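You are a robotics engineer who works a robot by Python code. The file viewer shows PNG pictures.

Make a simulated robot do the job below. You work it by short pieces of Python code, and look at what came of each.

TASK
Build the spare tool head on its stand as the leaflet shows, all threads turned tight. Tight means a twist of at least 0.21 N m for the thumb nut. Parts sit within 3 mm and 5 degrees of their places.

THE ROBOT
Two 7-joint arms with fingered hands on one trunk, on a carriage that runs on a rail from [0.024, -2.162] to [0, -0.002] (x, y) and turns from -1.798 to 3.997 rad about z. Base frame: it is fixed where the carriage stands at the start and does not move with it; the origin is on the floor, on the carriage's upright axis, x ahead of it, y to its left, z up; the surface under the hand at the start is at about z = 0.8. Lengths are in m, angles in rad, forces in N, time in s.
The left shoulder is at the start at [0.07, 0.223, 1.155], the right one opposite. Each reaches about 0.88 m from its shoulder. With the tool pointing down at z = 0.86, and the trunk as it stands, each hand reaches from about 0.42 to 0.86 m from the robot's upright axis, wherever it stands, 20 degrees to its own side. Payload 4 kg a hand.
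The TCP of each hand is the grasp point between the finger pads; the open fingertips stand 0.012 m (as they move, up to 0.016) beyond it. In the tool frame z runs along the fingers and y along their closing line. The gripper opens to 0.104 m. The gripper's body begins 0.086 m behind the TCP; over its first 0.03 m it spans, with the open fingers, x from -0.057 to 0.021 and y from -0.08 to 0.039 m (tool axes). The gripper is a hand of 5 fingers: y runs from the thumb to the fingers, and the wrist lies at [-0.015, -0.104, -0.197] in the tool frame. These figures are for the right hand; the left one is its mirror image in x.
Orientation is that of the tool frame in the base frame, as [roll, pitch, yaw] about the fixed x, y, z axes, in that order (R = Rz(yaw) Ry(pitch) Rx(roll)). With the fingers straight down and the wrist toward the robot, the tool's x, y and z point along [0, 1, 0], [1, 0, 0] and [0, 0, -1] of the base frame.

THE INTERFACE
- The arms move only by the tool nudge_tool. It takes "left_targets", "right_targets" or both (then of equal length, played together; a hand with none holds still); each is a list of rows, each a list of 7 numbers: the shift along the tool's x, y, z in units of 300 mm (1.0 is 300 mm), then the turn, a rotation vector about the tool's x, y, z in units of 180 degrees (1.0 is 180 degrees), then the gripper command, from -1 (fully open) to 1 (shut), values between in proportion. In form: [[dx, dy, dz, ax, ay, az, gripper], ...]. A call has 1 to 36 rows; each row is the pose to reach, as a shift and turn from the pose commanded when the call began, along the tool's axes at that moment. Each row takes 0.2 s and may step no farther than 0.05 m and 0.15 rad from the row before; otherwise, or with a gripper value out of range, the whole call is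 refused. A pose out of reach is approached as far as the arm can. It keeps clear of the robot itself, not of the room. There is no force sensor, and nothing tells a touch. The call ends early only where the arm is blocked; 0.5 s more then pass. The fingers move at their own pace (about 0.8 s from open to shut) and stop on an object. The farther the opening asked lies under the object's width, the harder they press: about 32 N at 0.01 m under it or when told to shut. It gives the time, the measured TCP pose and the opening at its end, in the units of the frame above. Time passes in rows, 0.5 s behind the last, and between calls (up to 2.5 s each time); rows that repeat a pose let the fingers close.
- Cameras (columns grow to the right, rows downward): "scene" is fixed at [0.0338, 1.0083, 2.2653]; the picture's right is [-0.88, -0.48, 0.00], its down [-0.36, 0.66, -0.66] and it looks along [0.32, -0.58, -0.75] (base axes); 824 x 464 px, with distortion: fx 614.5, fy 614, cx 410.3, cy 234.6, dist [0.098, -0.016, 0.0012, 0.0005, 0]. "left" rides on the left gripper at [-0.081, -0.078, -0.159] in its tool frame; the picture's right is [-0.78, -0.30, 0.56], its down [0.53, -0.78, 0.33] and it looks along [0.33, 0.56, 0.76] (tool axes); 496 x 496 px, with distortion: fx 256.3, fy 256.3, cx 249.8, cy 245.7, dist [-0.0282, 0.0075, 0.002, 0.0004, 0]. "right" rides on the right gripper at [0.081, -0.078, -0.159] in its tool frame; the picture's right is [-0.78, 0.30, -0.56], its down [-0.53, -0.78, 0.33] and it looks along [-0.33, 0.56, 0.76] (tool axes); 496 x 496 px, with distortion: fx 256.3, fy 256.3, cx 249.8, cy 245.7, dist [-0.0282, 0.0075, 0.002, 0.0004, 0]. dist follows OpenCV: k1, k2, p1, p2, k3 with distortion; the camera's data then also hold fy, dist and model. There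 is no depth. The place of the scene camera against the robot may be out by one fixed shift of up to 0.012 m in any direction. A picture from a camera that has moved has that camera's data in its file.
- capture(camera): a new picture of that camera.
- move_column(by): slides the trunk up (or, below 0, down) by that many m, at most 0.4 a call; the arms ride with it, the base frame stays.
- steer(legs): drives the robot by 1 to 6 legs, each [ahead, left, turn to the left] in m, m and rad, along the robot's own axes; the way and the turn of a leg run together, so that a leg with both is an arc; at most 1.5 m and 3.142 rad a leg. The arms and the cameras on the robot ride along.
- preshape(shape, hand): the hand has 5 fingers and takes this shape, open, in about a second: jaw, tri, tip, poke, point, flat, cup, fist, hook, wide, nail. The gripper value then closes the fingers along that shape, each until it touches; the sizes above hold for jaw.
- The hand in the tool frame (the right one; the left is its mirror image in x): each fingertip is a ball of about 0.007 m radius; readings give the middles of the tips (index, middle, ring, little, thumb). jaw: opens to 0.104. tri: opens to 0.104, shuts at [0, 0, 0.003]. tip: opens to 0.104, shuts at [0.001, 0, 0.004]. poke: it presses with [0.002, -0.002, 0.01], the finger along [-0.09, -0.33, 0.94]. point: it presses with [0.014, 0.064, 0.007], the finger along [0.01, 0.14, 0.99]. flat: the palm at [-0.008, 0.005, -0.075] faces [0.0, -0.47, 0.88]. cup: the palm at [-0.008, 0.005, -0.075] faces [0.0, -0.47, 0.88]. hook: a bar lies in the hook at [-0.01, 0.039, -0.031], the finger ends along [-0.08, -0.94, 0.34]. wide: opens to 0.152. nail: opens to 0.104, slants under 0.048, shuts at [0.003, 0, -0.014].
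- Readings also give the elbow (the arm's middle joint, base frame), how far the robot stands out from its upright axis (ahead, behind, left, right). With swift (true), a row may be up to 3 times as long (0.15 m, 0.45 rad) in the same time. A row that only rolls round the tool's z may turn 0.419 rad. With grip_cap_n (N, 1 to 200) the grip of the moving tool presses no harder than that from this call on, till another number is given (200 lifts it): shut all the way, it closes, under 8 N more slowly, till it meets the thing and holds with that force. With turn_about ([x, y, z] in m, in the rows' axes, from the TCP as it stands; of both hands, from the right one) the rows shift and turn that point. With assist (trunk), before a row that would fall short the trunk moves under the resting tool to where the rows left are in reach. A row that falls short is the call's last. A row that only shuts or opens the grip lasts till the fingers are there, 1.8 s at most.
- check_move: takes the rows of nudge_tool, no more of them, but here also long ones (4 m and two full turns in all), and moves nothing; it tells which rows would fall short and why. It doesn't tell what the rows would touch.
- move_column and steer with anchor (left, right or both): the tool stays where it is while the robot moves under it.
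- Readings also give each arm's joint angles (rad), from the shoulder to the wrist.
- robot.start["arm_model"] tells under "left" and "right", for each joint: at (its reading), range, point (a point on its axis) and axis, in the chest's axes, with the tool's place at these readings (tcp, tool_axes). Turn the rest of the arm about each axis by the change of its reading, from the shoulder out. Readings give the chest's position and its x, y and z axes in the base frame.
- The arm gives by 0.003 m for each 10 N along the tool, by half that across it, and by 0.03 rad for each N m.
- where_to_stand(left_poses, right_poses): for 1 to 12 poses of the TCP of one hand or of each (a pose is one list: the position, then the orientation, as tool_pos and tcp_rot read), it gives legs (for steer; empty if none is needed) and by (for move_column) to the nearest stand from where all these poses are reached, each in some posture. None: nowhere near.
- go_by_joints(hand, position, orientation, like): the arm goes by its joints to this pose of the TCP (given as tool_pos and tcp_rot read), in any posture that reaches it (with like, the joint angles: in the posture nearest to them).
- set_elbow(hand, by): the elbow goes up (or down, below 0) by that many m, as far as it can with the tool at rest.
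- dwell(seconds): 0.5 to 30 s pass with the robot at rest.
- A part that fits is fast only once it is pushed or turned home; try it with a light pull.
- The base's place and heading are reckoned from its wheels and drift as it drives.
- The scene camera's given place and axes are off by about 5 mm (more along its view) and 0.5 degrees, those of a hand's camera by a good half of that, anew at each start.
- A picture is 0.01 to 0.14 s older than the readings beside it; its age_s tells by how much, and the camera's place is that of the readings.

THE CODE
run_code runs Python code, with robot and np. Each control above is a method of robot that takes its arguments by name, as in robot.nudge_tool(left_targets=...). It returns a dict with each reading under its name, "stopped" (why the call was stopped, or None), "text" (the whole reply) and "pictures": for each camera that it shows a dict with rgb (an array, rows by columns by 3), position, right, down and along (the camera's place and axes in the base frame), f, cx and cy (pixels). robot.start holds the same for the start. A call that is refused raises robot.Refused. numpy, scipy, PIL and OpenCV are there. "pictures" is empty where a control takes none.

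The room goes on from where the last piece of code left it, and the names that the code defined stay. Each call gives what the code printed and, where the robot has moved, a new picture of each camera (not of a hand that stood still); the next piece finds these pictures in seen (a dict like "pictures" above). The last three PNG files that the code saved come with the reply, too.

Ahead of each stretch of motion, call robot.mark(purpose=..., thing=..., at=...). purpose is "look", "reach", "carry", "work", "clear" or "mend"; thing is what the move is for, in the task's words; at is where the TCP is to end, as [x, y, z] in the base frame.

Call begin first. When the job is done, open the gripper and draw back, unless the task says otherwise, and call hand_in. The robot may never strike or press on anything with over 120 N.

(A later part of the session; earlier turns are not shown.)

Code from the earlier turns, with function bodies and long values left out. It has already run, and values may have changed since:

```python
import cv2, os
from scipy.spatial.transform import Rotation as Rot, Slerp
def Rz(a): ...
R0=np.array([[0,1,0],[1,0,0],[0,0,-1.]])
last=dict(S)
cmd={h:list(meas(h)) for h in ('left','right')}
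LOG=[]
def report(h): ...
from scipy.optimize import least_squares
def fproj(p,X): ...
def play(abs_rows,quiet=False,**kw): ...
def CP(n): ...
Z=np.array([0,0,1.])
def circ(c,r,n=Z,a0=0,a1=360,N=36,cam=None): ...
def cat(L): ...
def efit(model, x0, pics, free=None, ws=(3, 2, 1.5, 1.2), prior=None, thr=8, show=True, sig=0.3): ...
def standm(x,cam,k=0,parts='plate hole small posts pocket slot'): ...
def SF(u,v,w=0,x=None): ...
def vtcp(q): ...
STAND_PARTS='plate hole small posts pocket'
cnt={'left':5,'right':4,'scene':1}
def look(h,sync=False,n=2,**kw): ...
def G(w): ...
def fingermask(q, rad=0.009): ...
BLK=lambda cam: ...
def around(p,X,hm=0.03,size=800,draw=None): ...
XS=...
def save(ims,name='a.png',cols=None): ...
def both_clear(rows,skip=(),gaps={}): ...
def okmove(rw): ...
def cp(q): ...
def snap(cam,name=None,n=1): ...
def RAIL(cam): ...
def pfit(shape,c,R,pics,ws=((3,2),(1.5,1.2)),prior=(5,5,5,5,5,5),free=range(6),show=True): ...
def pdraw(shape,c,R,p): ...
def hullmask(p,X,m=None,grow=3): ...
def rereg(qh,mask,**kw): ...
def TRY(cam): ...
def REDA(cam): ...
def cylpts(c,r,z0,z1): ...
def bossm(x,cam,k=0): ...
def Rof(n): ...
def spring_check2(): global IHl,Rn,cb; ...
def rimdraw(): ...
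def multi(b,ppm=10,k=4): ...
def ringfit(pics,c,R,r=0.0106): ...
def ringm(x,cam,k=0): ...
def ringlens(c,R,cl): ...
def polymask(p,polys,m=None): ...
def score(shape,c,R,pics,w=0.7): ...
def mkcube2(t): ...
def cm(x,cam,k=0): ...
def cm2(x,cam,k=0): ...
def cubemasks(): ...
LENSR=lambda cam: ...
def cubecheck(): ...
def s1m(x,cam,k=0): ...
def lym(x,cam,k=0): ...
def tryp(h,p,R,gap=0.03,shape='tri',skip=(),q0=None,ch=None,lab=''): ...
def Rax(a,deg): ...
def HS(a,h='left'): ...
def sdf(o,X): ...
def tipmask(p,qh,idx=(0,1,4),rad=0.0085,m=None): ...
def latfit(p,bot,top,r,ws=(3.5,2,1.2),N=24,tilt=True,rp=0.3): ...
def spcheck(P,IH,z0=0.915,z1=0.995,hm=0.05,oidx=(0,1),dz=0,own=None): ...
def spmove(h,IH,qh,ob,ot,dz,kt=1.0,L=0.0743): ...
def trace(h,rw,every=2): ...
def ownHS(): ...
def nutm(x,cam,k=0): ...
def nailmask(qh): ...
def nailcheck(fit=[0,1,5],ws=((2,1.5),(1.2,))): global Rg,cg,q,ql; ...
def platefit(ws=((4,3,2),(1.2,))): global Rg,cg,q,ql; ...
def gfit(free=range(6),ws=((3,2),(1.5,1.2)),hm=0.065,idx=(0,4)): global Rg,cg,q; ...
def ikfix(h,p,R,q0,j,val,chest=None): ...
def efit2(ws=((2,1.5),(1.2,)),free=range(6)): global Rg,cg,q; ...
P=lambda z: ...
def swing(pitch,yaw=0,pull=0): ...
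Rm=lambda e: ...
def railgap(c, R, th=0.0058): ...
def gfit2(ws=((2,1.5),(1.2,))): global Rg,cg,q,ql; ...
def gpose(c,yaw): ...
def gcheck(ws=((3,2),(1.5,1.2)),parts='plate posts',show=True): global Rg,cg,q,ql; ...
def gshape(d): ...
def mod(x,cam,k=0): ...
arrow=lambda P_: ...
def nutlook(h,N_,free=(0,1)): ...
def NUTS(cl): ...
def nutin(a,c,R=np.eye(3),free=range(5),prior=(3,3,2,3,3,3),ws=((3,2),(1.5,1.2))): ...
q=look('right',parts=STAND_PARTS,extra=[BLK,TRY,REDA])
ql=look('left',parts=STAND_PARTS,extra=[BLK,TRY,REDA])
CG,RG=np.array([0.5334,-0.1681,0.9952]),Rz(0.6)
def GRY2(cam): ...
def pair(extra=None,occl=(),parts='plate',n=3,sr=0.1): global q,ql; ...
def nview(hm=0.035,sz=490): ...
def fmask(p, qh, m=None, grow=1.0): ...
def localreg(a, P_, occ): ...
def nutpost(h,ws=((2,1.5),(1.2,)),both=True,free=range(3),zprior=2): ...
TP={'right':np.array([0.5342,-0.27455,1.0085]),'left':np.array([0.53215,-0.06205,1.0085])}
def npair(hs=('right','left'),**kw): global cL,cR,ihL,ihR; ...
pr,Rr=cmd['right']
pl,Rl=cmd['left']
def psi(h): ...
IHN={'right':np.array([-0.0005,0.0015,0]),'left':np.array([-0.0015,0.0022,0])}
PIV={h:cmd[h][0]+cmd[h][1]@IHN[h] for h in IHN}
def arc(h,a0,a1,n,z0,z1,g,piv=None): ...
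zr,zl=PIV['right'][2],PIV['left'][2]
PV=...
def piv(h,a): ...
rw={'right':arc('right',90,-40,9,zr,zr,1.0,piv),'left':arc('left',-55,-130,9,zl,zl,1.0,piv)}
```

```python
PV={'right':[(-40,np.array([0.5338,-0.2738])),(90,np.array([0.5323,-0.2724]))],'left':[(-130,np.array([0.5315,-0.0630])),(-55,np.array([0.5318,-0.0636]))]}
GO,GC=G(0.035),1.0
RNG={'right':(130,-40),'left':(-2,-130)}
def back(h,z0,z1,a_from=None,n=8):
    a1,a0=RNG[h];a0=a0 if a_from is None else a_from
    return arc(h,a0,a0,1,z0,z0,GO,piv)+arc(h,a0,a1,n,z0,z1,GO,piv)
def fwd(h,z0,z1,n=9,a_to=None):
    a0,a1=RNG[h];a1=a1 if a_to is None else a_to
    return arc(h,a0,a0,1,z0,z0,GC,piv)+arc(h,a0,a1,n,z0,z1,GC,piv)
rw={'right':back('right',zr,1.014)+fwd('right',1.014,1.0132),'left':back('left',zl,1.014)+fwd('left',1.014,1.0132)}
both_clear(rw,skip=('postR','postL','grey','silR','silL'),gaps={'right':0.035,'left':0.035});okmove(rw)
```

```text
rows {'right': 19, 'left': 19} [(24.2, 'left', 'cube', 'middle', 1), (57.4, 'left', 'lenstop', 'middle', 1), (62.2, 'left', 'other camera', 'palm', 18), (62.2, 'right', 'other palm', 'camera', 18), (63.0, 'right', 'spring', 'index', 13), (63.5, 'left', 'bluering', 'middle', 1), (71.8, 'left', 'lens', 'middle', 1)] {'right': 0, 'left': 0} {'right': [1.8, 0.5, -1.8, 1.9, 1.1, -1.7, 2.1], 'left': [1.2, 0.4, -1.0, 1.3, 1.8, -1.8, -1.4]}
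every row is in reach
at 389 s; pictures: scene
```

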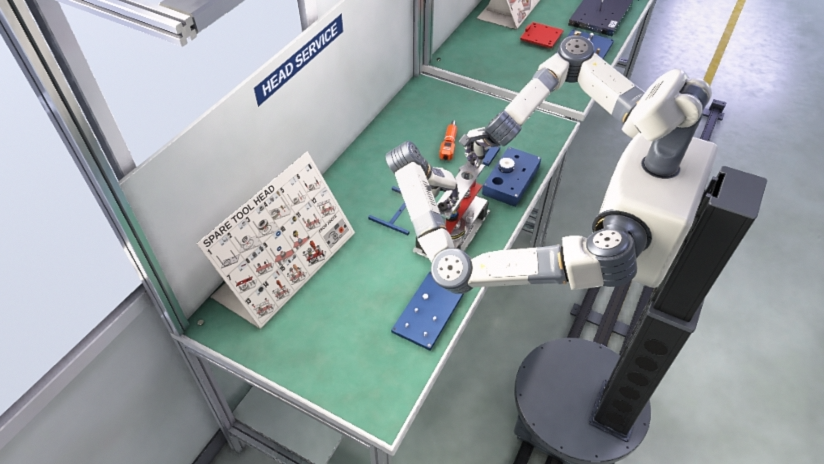

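```python
play({'right':back('right',zr,1.014),'left':back('left',zl,1.014)})
def NUTP(x,cam,k=0):
    c=x[:3]/1e3
    return [circ(c,0.01405,Z,N=28),circ(c,0.0046,Z,N=16),circ(c-Z*0.0093,0.01405,Z,a0=-75,a1=75,N=14,cam=cam)]
def nlook(hs=('right','left'),zg={'right':1.0145,'left':1.0147},hm=0.03):
    global q,ql
    ims=[];out={}
    for h in hs:
        cnt[h]+=1;n_=h[0]+str(cnt[h]);snap(h,n_,3);a=CP(n_);a['name']=n_;a['vt']=vtcp(a)
        m=fingermask(cp(a))['mask'];m=hullmask(a,cylpts(TP[h],0.016,0.998,1.016),m)
        for P_ in(TP['right'],TP['left']): m=hullmask(a,cylpts(P_,0.03,0.996,1.05),m) if P_ is not TP[h] else m
        a=rereg(a,m,parts='plate',extra=[GRY2,RAIL,BLK],sr=0.1)
        b=cp(a);b['mask']=fmask(a,a)
        x=efit(NUTP,[*(TP[h][:2]*1e3),zg[h]*1e3],[b],ws=(4,3,2,1.2),prior=(0.7,0.7,3),show=False);v,Rv=a['vt']
        print(h,'nut',x.round(1),'in tool',(Rv.T@(x/1e3-v)*1e3).round(1),'tips',(a['tips'][[0,1,4]]*1e3).round(1).tolist(),last[h+'_finger_gap'])
        ims.append(around(a,x/1e3,hm,900,draw=[cat(NUTP(x,a['position']))[0]]));out[h]=x
        if h=='right': q=a
        else: ql=a
    save(ims,'a.png');return out
xn=nlook()
```

```text
right pos [ 0.5321 -0.2737  1.0137] err mm [-0.8  0.1 -0.3] rot err deg [ 0.05 -0.11  0.3 ] gap 0.036 t 391.7
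left pos [ 0.5292 -0.063   1.0138] err mm [-0.4 -1.  -0.2] rot err deg [-0.3  -0.37  0.28] gap 0.0367 t 391.7
r171 reg: leaf 0 edges 195 med px 0.21 d mm [ 1.8 -0.5 -1.3] sd [0.34 0.3  0.25]
  vis tcp [ 534.5 -274.5 1013.1] vis-cmd [ 1.7 -0.6 -0.9] [ 0.32 -0.14  0.21]
right nut [ 534.1 -273.8 1013.3] in tool [-0.1  0.8 -0.2] tips [[9.5, 25.1, 4.6], [-8.6, 23.5, 3.5], [0.4, -25.9, 4.0]] 0.036
l152 reg: leaf 38 edges 218 med px 0.17 d mm [ 0.2 -0.9  1.6] sd [0.07 0.13 0.16]
  vis tcp [ 530.   -62.2 1014.8] vis-cmd [ 0.3 -0.2  0.8] [-0.35 -0.24  0.28]
left nut [ 532.7  -62.1 1015.9] in tool [ 0.2  2.7 -1.1] tips [[-9.2, 25.0, 3.9], [9.1, 24.8, 3.1], [-0.4, -25.8, 3.3]] 0.0367
at 392 s; pictures: scene, right, left, a.png
```

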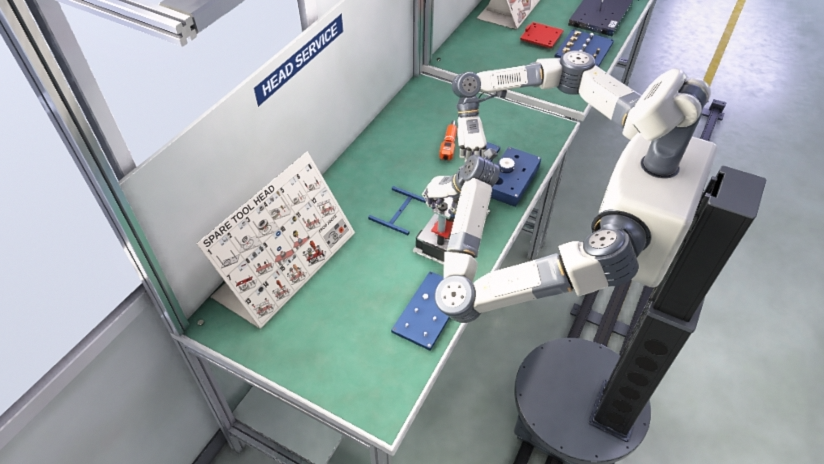

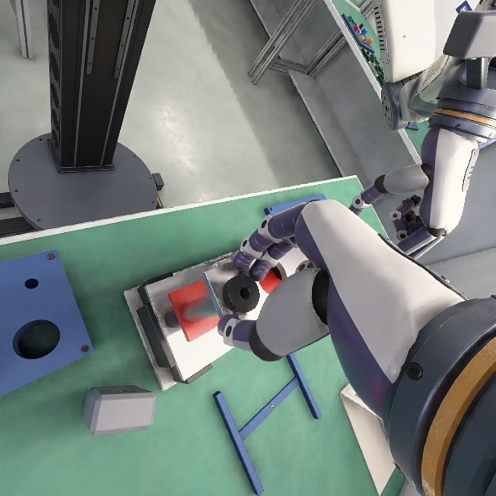

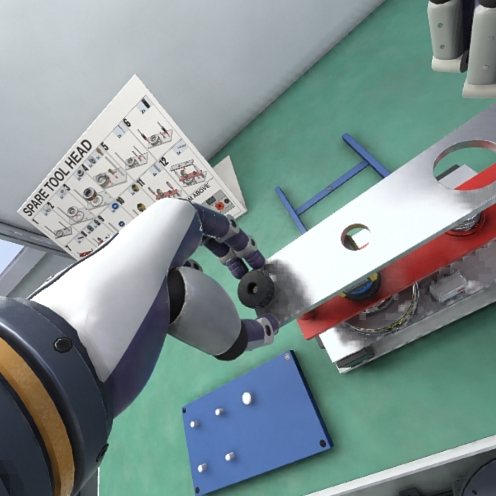

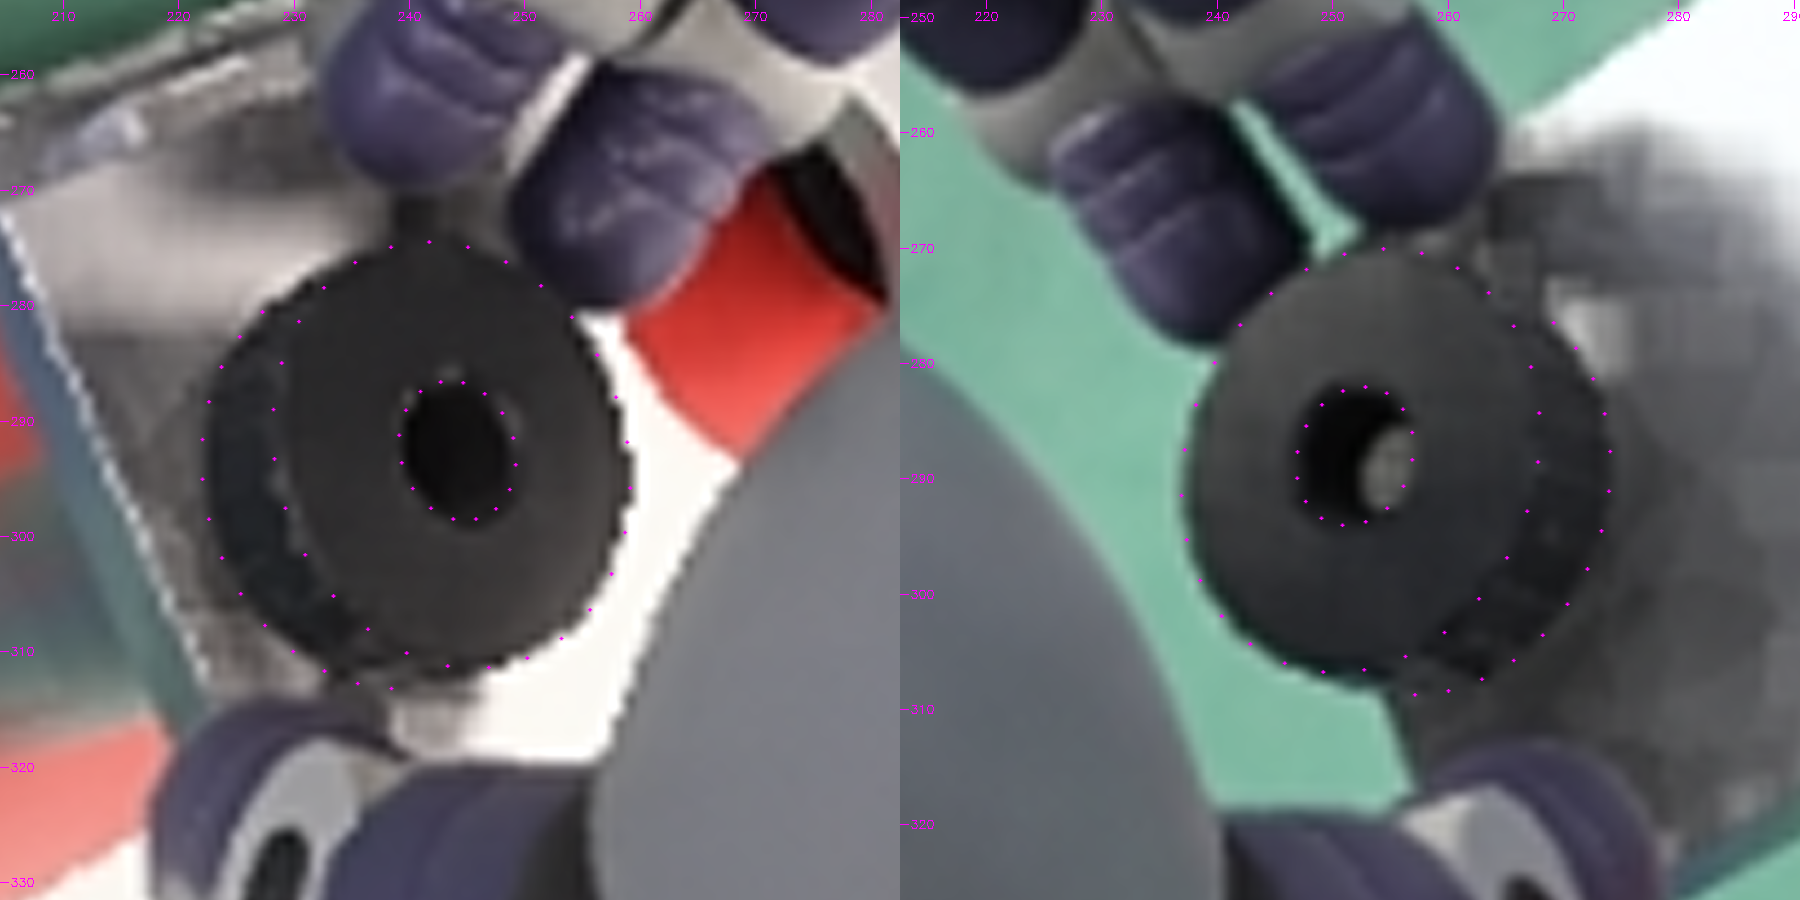

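```python
IHN={'right':np.array([-0.0005,0.0015,0]),'left':np.array([-0.0012,0.0020,0])}
def cyc(zs,press=0.0015,cap=16):
    for z0,z1 in zip(zs[:-1],zs[1:]):
        r=play({h:fwd(h,z0[i],z0[i]-press)+back(h,z0[i]-press,z1[i]) for i,h in enumerate(('right','left'))},grip_cap_n=cap,quiet=True)
        if r.get('bad'): break
    for h in('right','left'): report(h)
cyc([(1.014,1.014),(1.0135,1.0135),(1.013,1.013)])
xn=nlook(zg={'right':1.0125,'left':1.015})
```

```text
right pos [ 0.5327 -0.2764  1.0124] err mm [-0.2 -2.6 -0.6] rot err deg [-0.05  0.11  0.12] gap 0.0362 t 403.6
left pos [ 0.5301 -0.0636  1.0129] err mm [ 0.3 -1.3 -0.1] rot err deg [-0.35 -0.25  0.22] gap 0.0363 t 403.6
r172 reg: leaf 0 edges 197 med px 0.22 d mm [ 1.2 -0.4 -1. ] sd [0.4  0.31 0.24]
  vis tcp [ 533.6 -275.2 1012.4] vis-cmd [ 0.8 -1.3 -0.6] [ 0.09 -0.06  0.21]
right nut [ 533.5 -274.  1012.3] in tool [-0.7  1.   0.1] tips [[7.7, 25.3, 4.2], [-9.5, 24.3, 3.8], [-0.7, -25.9, 1.8]] 0.0362
l153 reg: leaf 38 edges 216 med px 0.18 d mm [0.1 0.7 0.6] sd [0.06 0.13 0.16]
  vis tcp [ 529.9  -62.2 1014.1] vis-cmd [0.  0.2 1.1] [-0.35 -0.19  0.36]
left nut [ 532.7  -62.3 1015.5] in tool [-0.1  2.8 -1.4] tips [[-9.4, 24.5, 4.1], [8.8, 24.9, 3.6], [-0.1, -25.4, 3.1]] 0.0363
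at 404 s; pictures: scene, a.png
```

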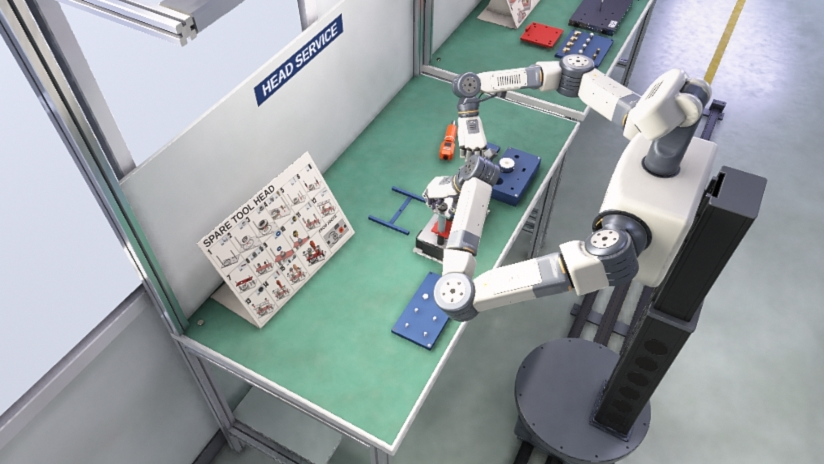

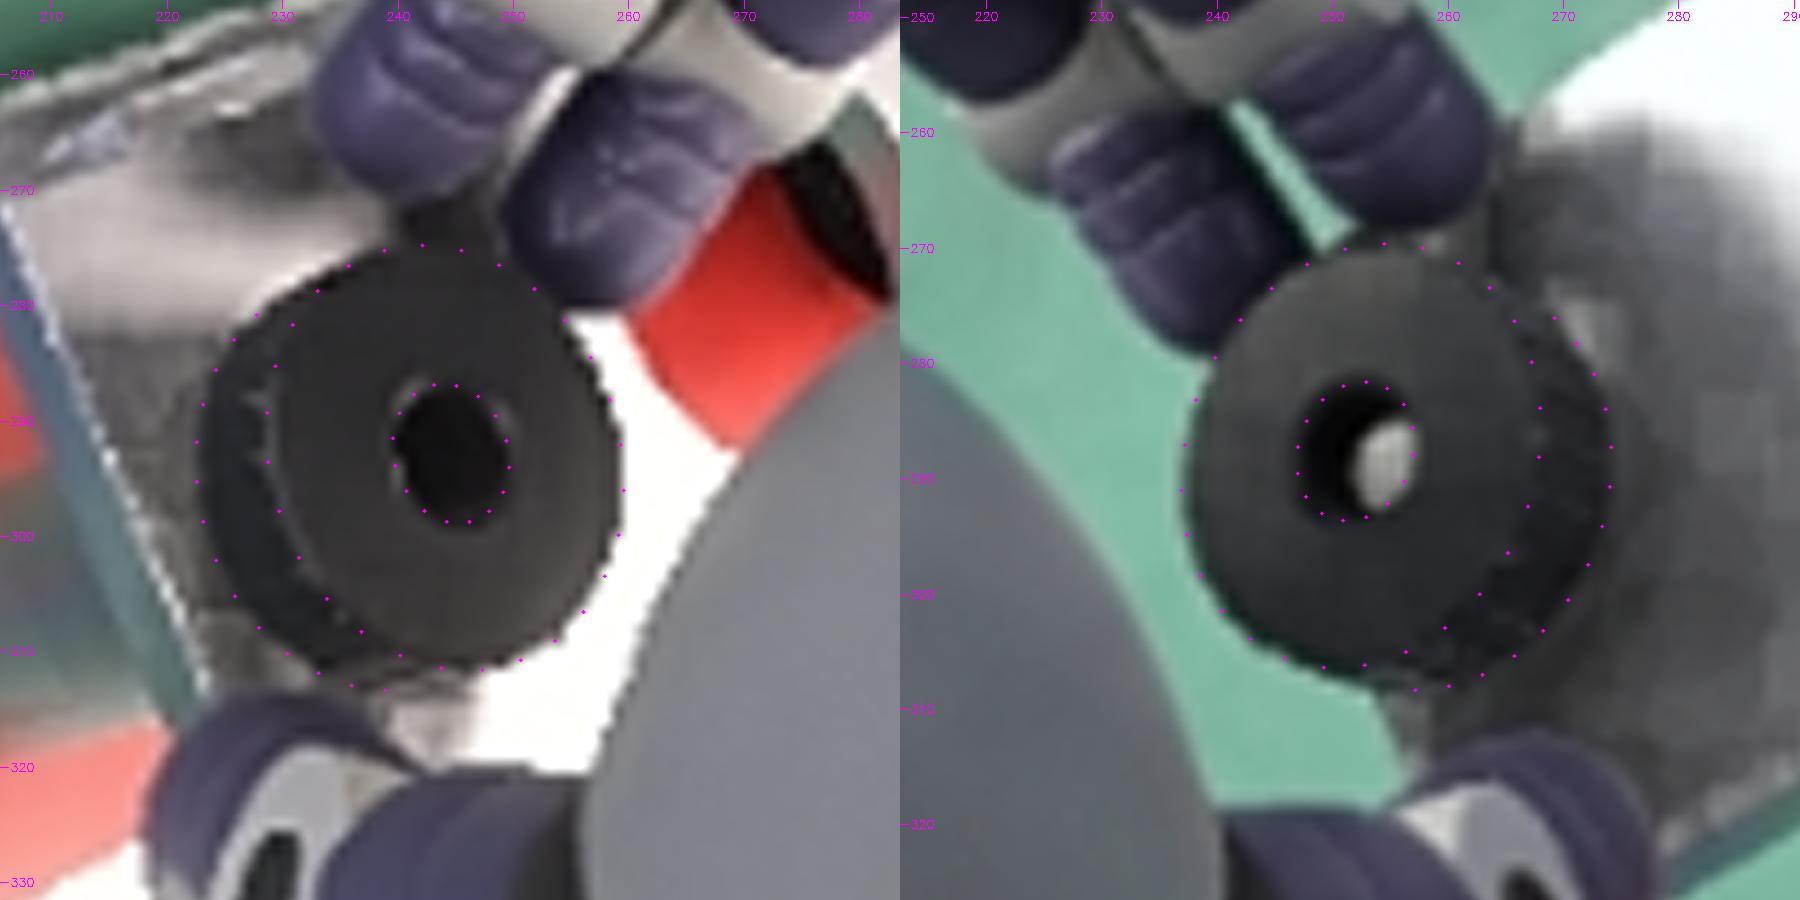

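```python
old=dict(RNG)
RNG={'right':(130,-45),'left':(-2,-138)}
rw={h:fwd(h,1.013,1.0115) for h in RNG}
RNG={'right':(132,-45),'left':(10,-138)}
for h in RNG: rw[h]+=back(h,1.0115,1.0127)
rw2={h:rw[h]+fwd(h,1.0127,1.0112) for h in RNG}
both_clear(rw2,skip=('postR','postL','grey','silR','silL'),gaps={'right':0.035,'left':0.035})
if okmove(rw2):
    play(rw,quiet=True)
    cyc([(1.0127,1.0128),(1.0122,1.0124),(1.0117,1.012),(1.0112,1.0116)])
    xn=nlook(zg={'right':1.010,'left':1.013})
```

```text
rows {'right': 29, 'left': 29} [(22.7, 'left', 'cube', 'middle', 27), (55.7, 'left', 'lenstop', 'middle', 27), (57.2, 'left', 'other camera', 'palm', 9), (57.2, 'right', 'other palm', 'camera', 9), (61.5, 'right', 'spring', 'index', 23), (61.7, 'left', 'bluering', 'middle', 27), (70.0, 'left', 'lens', 'middle', 27)] {'right': 0, 'left': 0} {'right': [1.7, 0.5, -1.7, 1.9, 1.1, -1.8, 2.2], 'left': [1.3, 0.4, -1.1, 1.3, 1.9, -1.8, -1.5]}
every row is in reach
right pos [ 0.5352 -0.2759  1.0122] err mm [ 2.3 -2.1  1. ] rot err deg [ 0.18 -0.15 -0.27] gap 0.0323 t 428.8
left pos [ 0.5297 -0.0595  1.0101] err mm [ 0.1  3.2 -1.5] rot err deg [-0.14 -0.18 -0.38] gap 0.035 t 428.8
r173 reg: leaf 0 edges 165 med px 0.18 d mm [ 1.7  1.6 -0.5] sd [0.33 0.26 0.23]
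  vis tcp [ 536.8 -274.2 1013.4] vis-cmd [ 3.8 -0.3  2.2] [ 0.03 -0.09 -0.19]
right nut [ 533.8 -274.3 1009.9] in tool [2.3 1.9 3.5] tips [[9.2, 16.4, 1.8], [-9.5, 24.4, 4.7], [-0.1, -24.7, 2.5]] 0.0323
l154 reg: leaf 57 edges 170 med px 0.11 d mm [-0.2 -1.4  1.6] sd [0.14 0.23 0.26]
  vis tcp [ 529.7  -59.3 1012. ] vis-cmd [0.1 3.4 0.4] [ 0.03 -0.03 -0.33]
left nut [ 532.4  -62.4 1011.4] in tool [-3.5  2.2  0.5] tips [[-9.3, 24.5, 3.8], [8.8, 23.6, 3.9], [8.1, -25.3, 1.8]] 0.035
at 429 s; pictures: scene, left, a.png
```

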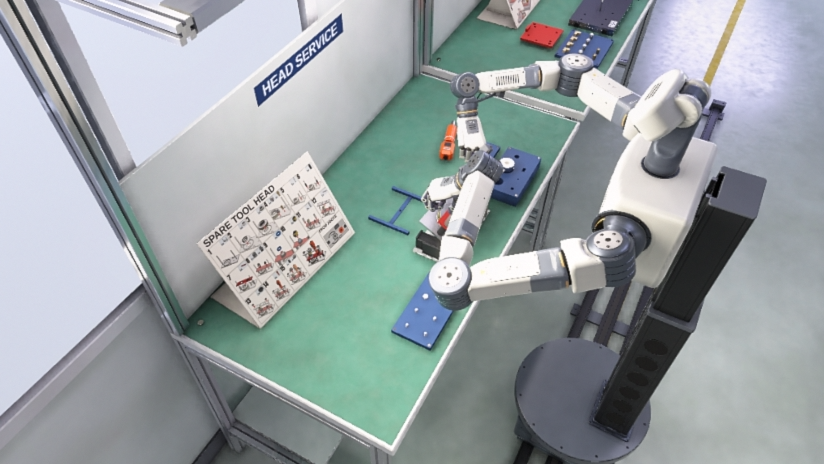

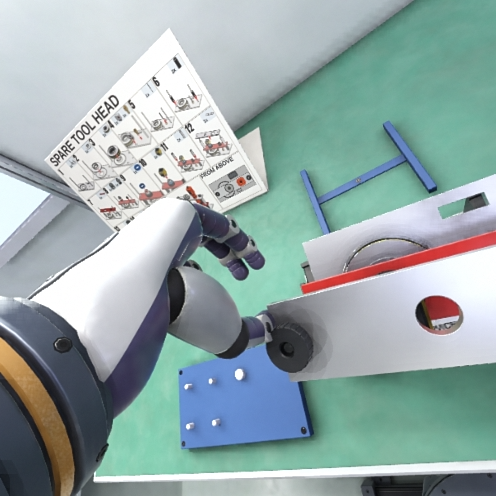

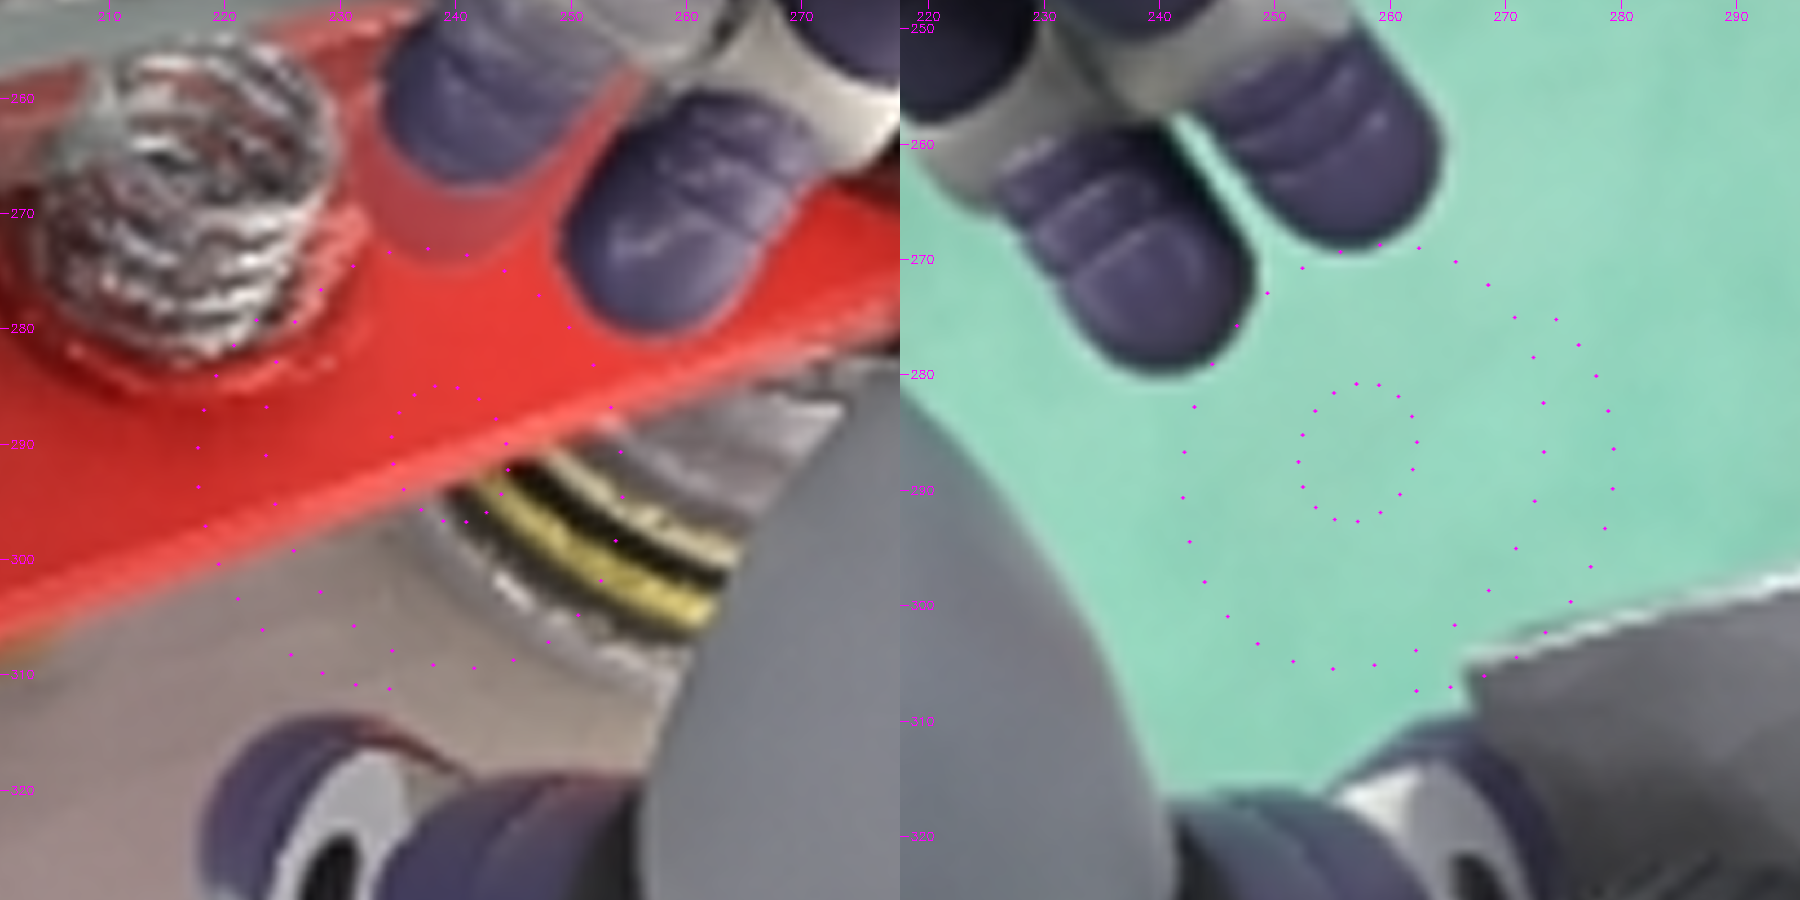

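```python
sc_=look('scene')
def full(a,s=2): return cv2.resize(np.array(a['rgb']).astype('uint8'),None,fx=s,fy=s,interpolation=cv2.INTER_CUBIC)
save([full(q),full(ql)],'a.png')
save([around(sc_,np.array([0.53,-0.17,0.9]),0.3,1400)],'b.png')
for r in LOG[-8:]: print({k:(np.round(v,4).tolist() if not isinstance(v,(str,type(None))) else v) for k,v in r.items() if k in('time','stopped','right_tool_pos','left_tool_pos','right_finger_gap','left_finger_gap','left_joint angles')})
```

```text
{'stopped': None, 'left_tool_pos': [0.5343, -0.0636, 1.0152], 'left_finger_gap': 0.0215, 'left_joint angles': [1.204, 0.408, -0.955, 1.316, 1.78, -1.82, -1.356], 'right_tool_pos': [0.5326, -0.2748, 1.0144], 'right_finger_gap': 0.0197}
{'stopped': None, 'left_tool_pos': [0.529, -0.0628, 1.0143], 'left_finger_gap': 0.0367, 'left_joint angles': [1.054, 0.543, -1.005, 2.066, 0.654, -1.754, 1.098], 'right_tool_pos': [0.5317, -0.2735, 1.0142], 'right_finger_gap': 0.036}
{'stopped': None, 'left_tool_pos': [0.5293, -0.0624, 1.0138], 'left_finger_gap': 0.0375, 'left_joint angles': [1.082, 0.555, -1.037, 2.061, 0.677, -1.738, 1.117], 'right_tool_pos': [0.5323, -0.2737, 1.0145], 'right_finger_gap': 0.0342}
{'stopped': None, 'left_tool_pos': [0.5299, -0.0634, 1.0134], 'left_finger_gap': 0.0363, 'left_joint angles': [1.107, 0.572, -1.073, 2.063, 0.689, -1.714, 1.143], 'right_tool_pos': [0.5323, -0.2762, 1.0129], 'right_finger_gap': 0.0362}
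{'stopped': None, 'left_tool_pos': [0.5289, -0.0636, 1.0121], 'left_finger_gap': 0.0367, 'left_joint angles': [1.18, 0.527, -1.154, 2.042, 0.675, -1.834, 1.368], 'right_tool_pos': [0.5318, -0.2758, 1.013], 'right_finger_gap': 0.0356}
{'stopped': None, 'left_tool_pos': [0.5283, -0.0631, 1.0113], 'left_finger_gap': 0.0364, 'left_joint angles': [1.206, 0.538, -1.187, 2.04, 0.702, -1.817, 1.391], 'right_tool_pos': [0.5327, -0.2752, 1.0123], 'right_finger_gap': 0.0361}
{'stopped': None, 'left_tool_pos': [0.5287, -0.0633, 1.011], 'left_finger_gap': 0.0363, 'left_joint angles': [1.234, 0.546, -1.215, 2.04, 0.719, -1.799, 1.407], 'right_tool_pos': [0.5315, -0.2764, 1.0126], 'right_finger_gap': 0.0341}
{'stopped': None, 'left_tool_pos': [0.5295, -0.0593, 1.0106], 'left_finger_gap': 0.035, 'left_joint angles': [1.257, 0.567, -1.253, 2.044, 0.735, -1.766, 1.428], 'right_tool_pos': [0.5348, -0.2757, 1.0127], 'right_finger_gap': 0.0323}
at 429 s; pictures: a.png, b.png
```

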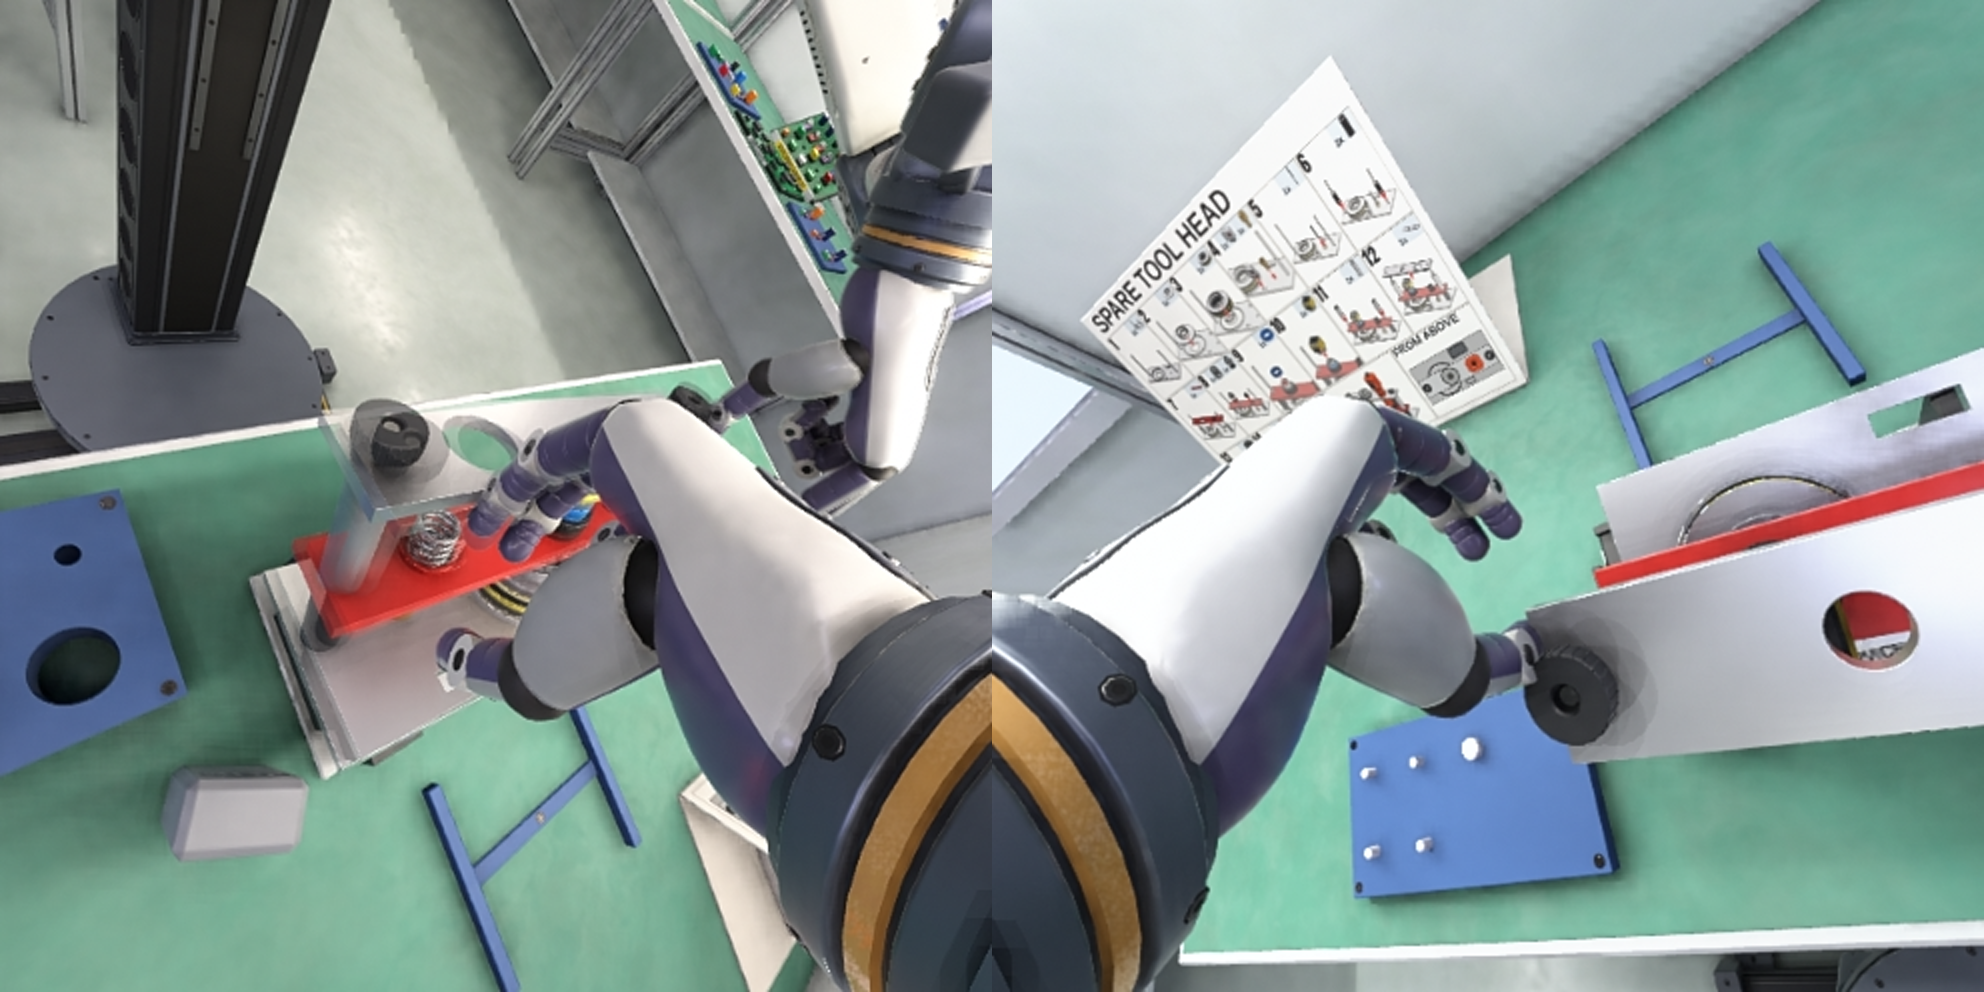

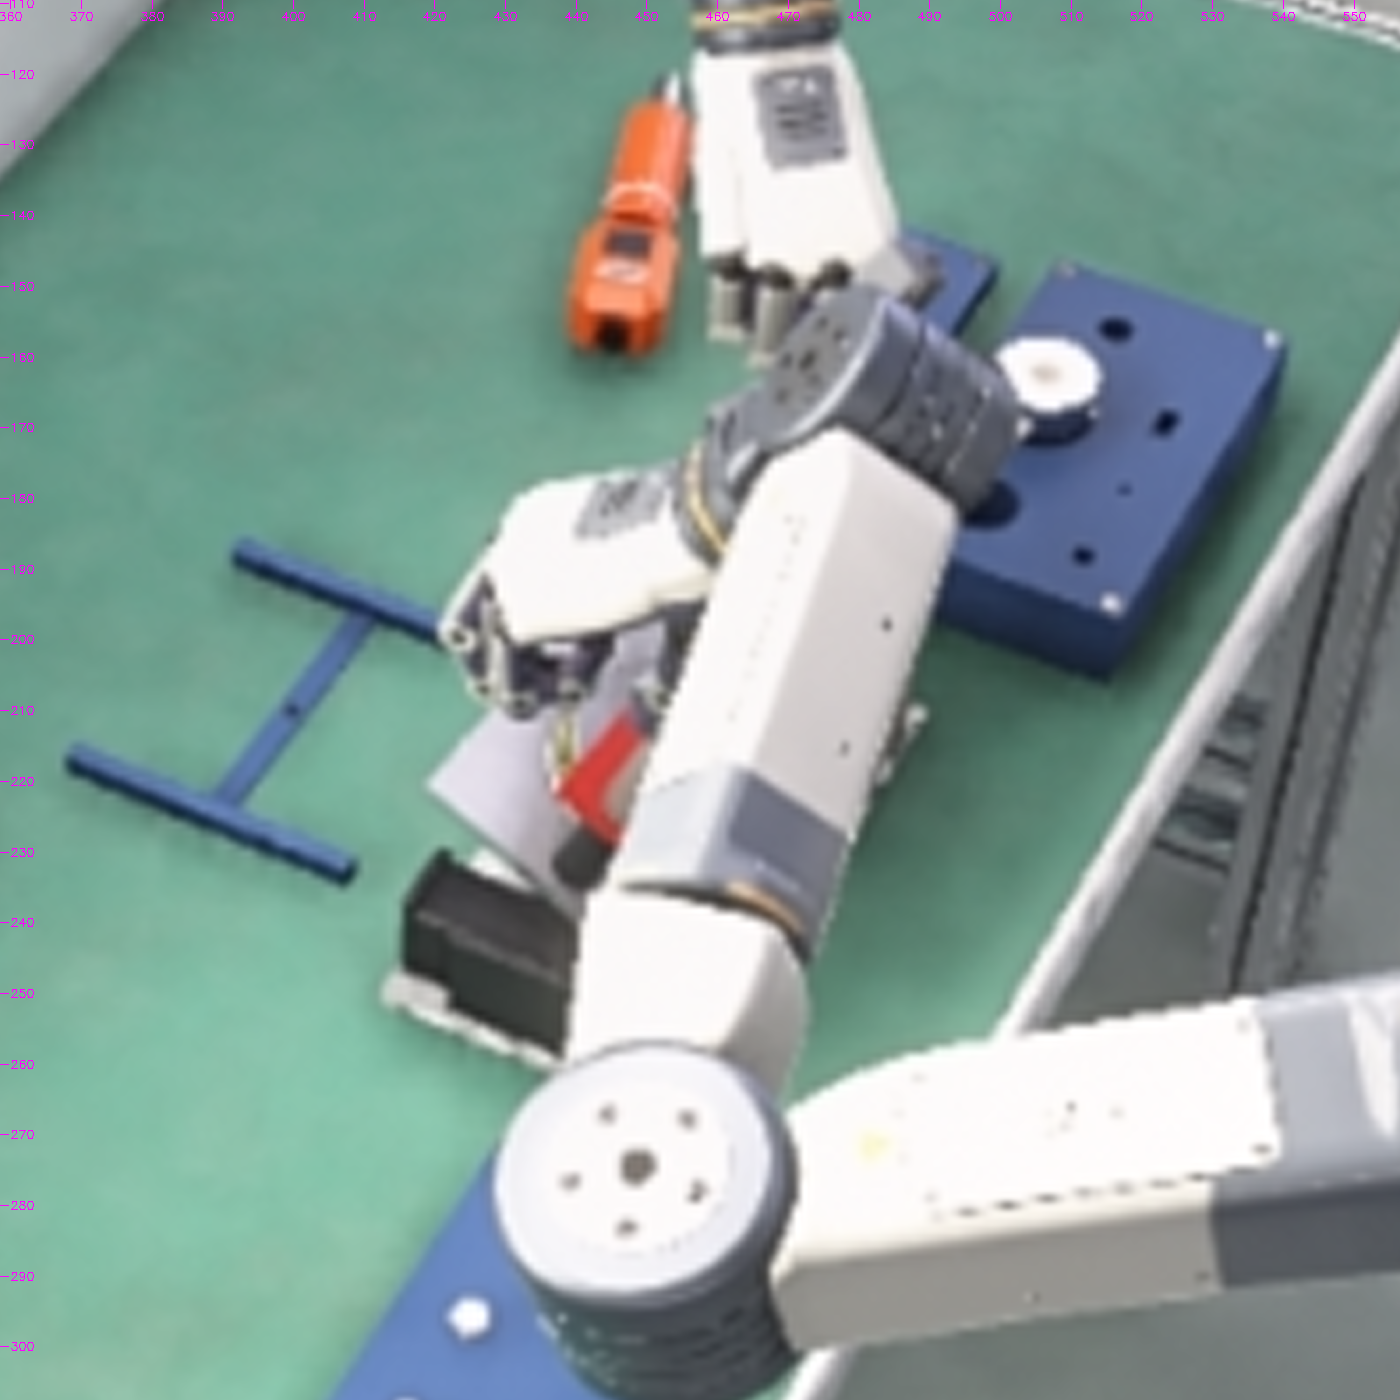

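```python
A_=[]
for k in range(2):
    for h in('right','left'):
        cnt[h]+=1;n_=h[0]+str(cnt[h]);snap(h,n_,1);a=CP(n_);a['name']=n_;a['vt']=vtcp(a);A_.append(a)
print([a['name'] for a in A_])
print([np.abs(A_[i]['rgb'].astype(float)-A_[i+2]['rgb']).mean() for i in(0,1)])
save([full(A_[2]),full(A_[3])],'a.png')
print(XS,STAND_PARTS)
```

```text
['r174', 'l155', 'r175', 'l156']
[np.float64(5.725433847121055), np.float64(11.805083138224072)]
[ 532.5597 -124.4347  855.273     0.5233  -50.0137   70.2364   78.0611 -166.1208   20.8988 -100.1328    5.2756   62.101  -150.3137    3.9519  -37.062
  -64.1001    4.465     8.4704   52.1734  -80.0296    6.322    18.4601    0.135     0.0026] plate hole small posts pocket
at 429 s; pictures: a.png
```

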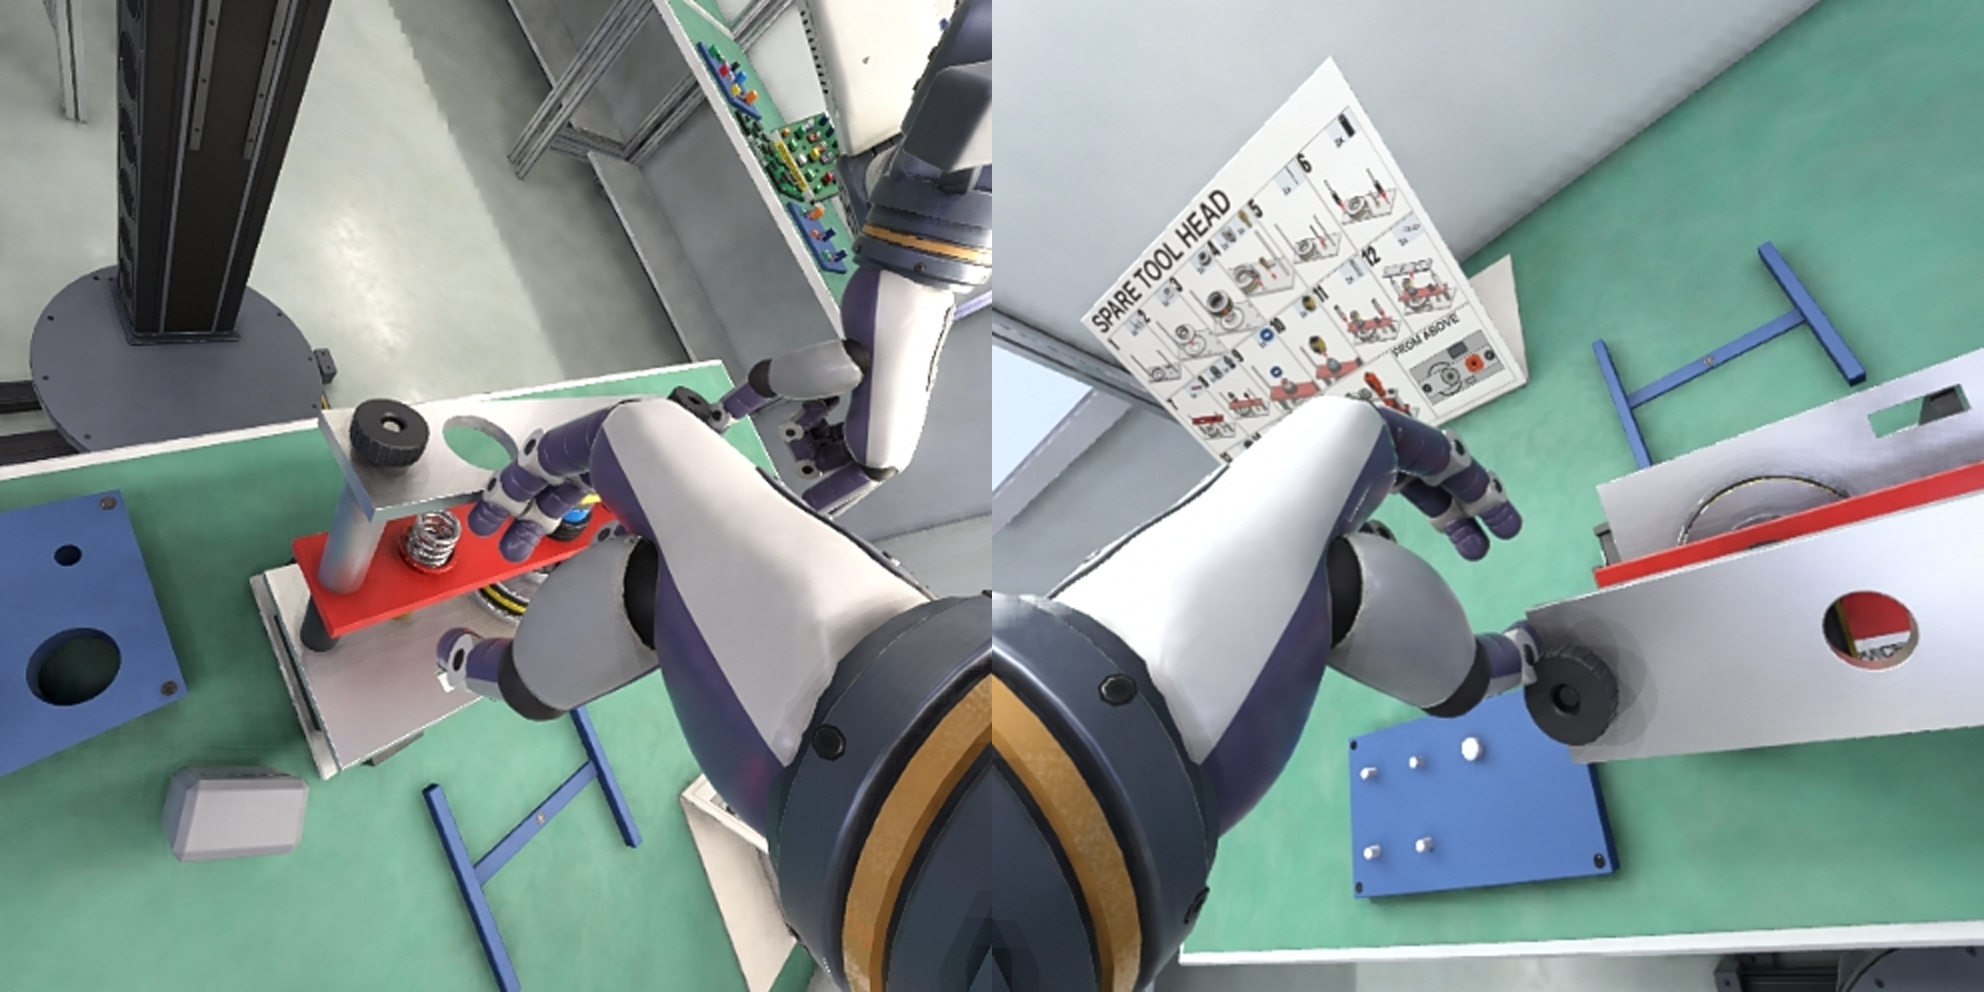

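```python
q,ql=A_[2],A_[3]
mR=fingermask(cp(q))['mask'];mL=fingermask(cp(ql))['mask']
cv2.fillConvexPoly(mR,np.array([[140,190],[496,150],[496,300],[170,390]]),1)
cv2.fillConvexPoly(mL,np.array([[260,290],[300,235],[496,165],[496,375],[285,390]]),1)
q=rereg(q,mR,stand=False,extra=[RAIL,BLK],sr=0.08);ql=rereg(ql,mL,stand=False,extra=[RAIL,TRY],sr=0.08)
O0=np.array([0.5326,-0.1684,0.8553])
def ASM(cl):
    cam=cl+O0;L=standm(XS,cam,0,'plate slot')+GRY2(cam)+REDA(cam)
    for h,z_ in(('right',1.0105),('left',1.012)): L+=[circ(np.r_[TP[h][:2],z_],0.01405,Z,N=24),circ(np.r_[TP[h][:2],z_],0.0046,Z,N=12)]
    return [(W-O0,T_) for W,T_ in L]
# hand-picked points (pixels of the 496 px pictures)
pts=[(q,np.r_[TP['right'][:2],1.0105],(195.5,211.5)),(ql,np.r_[TP['left'][:2],1.012],(287.3,348.5)),(q,CG+RG@[0.0272,-0.1208,0],(187,255)),(ql,CG+RG@[0.0272,0.1208,0],(267.5,305)),(ql,CG+RG@[0,0.0238,0],(439.5,315.5)),(ql,SF(70.2,78.06,0),(302.5,242.5)),(q,SF(70.2,-166.1,0),(167,381)),(q,CG+RG@[0,-0.0565,0],(239.5,222.5))]
def resid(x):
    R=Rot.from_rotvec(np.radians(x[3:])).as_matrix();return np.concatenate([fproj(a,(x[:3]/1e3+R@(W-O0))[None])[0]-u_ for a,W,u_ in pts])
s_=least_squares(resid,np.r_[O0*1e3+[-5,0,15],0,-17,0]);print(s_.x.round(1),resid(s_.x).round(1))
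ca,Ra=s_.x[:3]/1e3,Rot.from_rotvec(np.radians(s_.x[3:])).as_matrix()
ca,Ra=pfit(ASM,ca,Ra,[fingermask(cp(q)),fingermask(cp(ql))],ws=((3,2),(1.5,1.2)))
print(np.degrees(Rot.from_matrix(Ra).as_rotvec()).round(2))
for u_ in(-50,70.2):
    for v_ in(78.06,-166.1): print(u_,v_,((ca+Ra@(SF(u_,v_,-7)-O0))*1e3).round(1),(SF(u_,v_,-7)*1e3).round(1))
save([around(q,np.array([0.52,-0.24,0.95]),0.14,990,draw=[pdraw(ASM,ca,Ra,q)]),around(ql,np.array([0.51,-0.09,0.97]),0.12,990,draw=[pdraw(ASM,ca,Ra,ql)])],'a.png')
```

```text
r175 reg: leaf 0 edges 146 med px 0.15 d mm [1.6 1.9 1.2] sd [0.39 0.34 0.33]
  vis tcp [ 536.5 -274.3 1013.3] vis-cmd [ 3.6 -0.4  2.1] [ 0.03 -0.06 -0.18]
l156 reg: leaf 57 edges 173 med px 0.09 d mm [-1.  -0.4  1.5] sd [0.22 0.24 0.17]
  vis tcp [ 529.3  -58.7 1011.8] vis-cmd [-0.4  4.1  0.2] [-0.05 -0.1  -0.41]
[ 533.4 -190.8  873.8   -1.1  -22.4   -5.1] [-1.7 -0.8  0.9  0.6 -0.9  0.4 -1.7 -0.1 -1.8 -1.5  1.2  1.7  0.4  1.4 -0.2 -2.1]
fit [ 535.25 -189.08  874.6    -0.02   -0.09   -0.02] 
 sd [0.05 0.05 0.07 0.03 0.03 0.02] n [284, 188] med px 0.27
[ -0.92 -23.22  -5.04]
-50 78.06 [502.3 -64.  848.4] [481.8 -46.8 848.3]
-50 -166.1 [ 482.7 -307.4  848.8] [ 484.1 -291.   848.3]
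70.2 78.06 [612.5 -72.8 895.8] [602.  -45.7 848.3]
70.2 -166.1 [ 592.8 -316.2  896.2] [ 604.3 -289.9  848.3]
at 429 s; pictures: a.png
```

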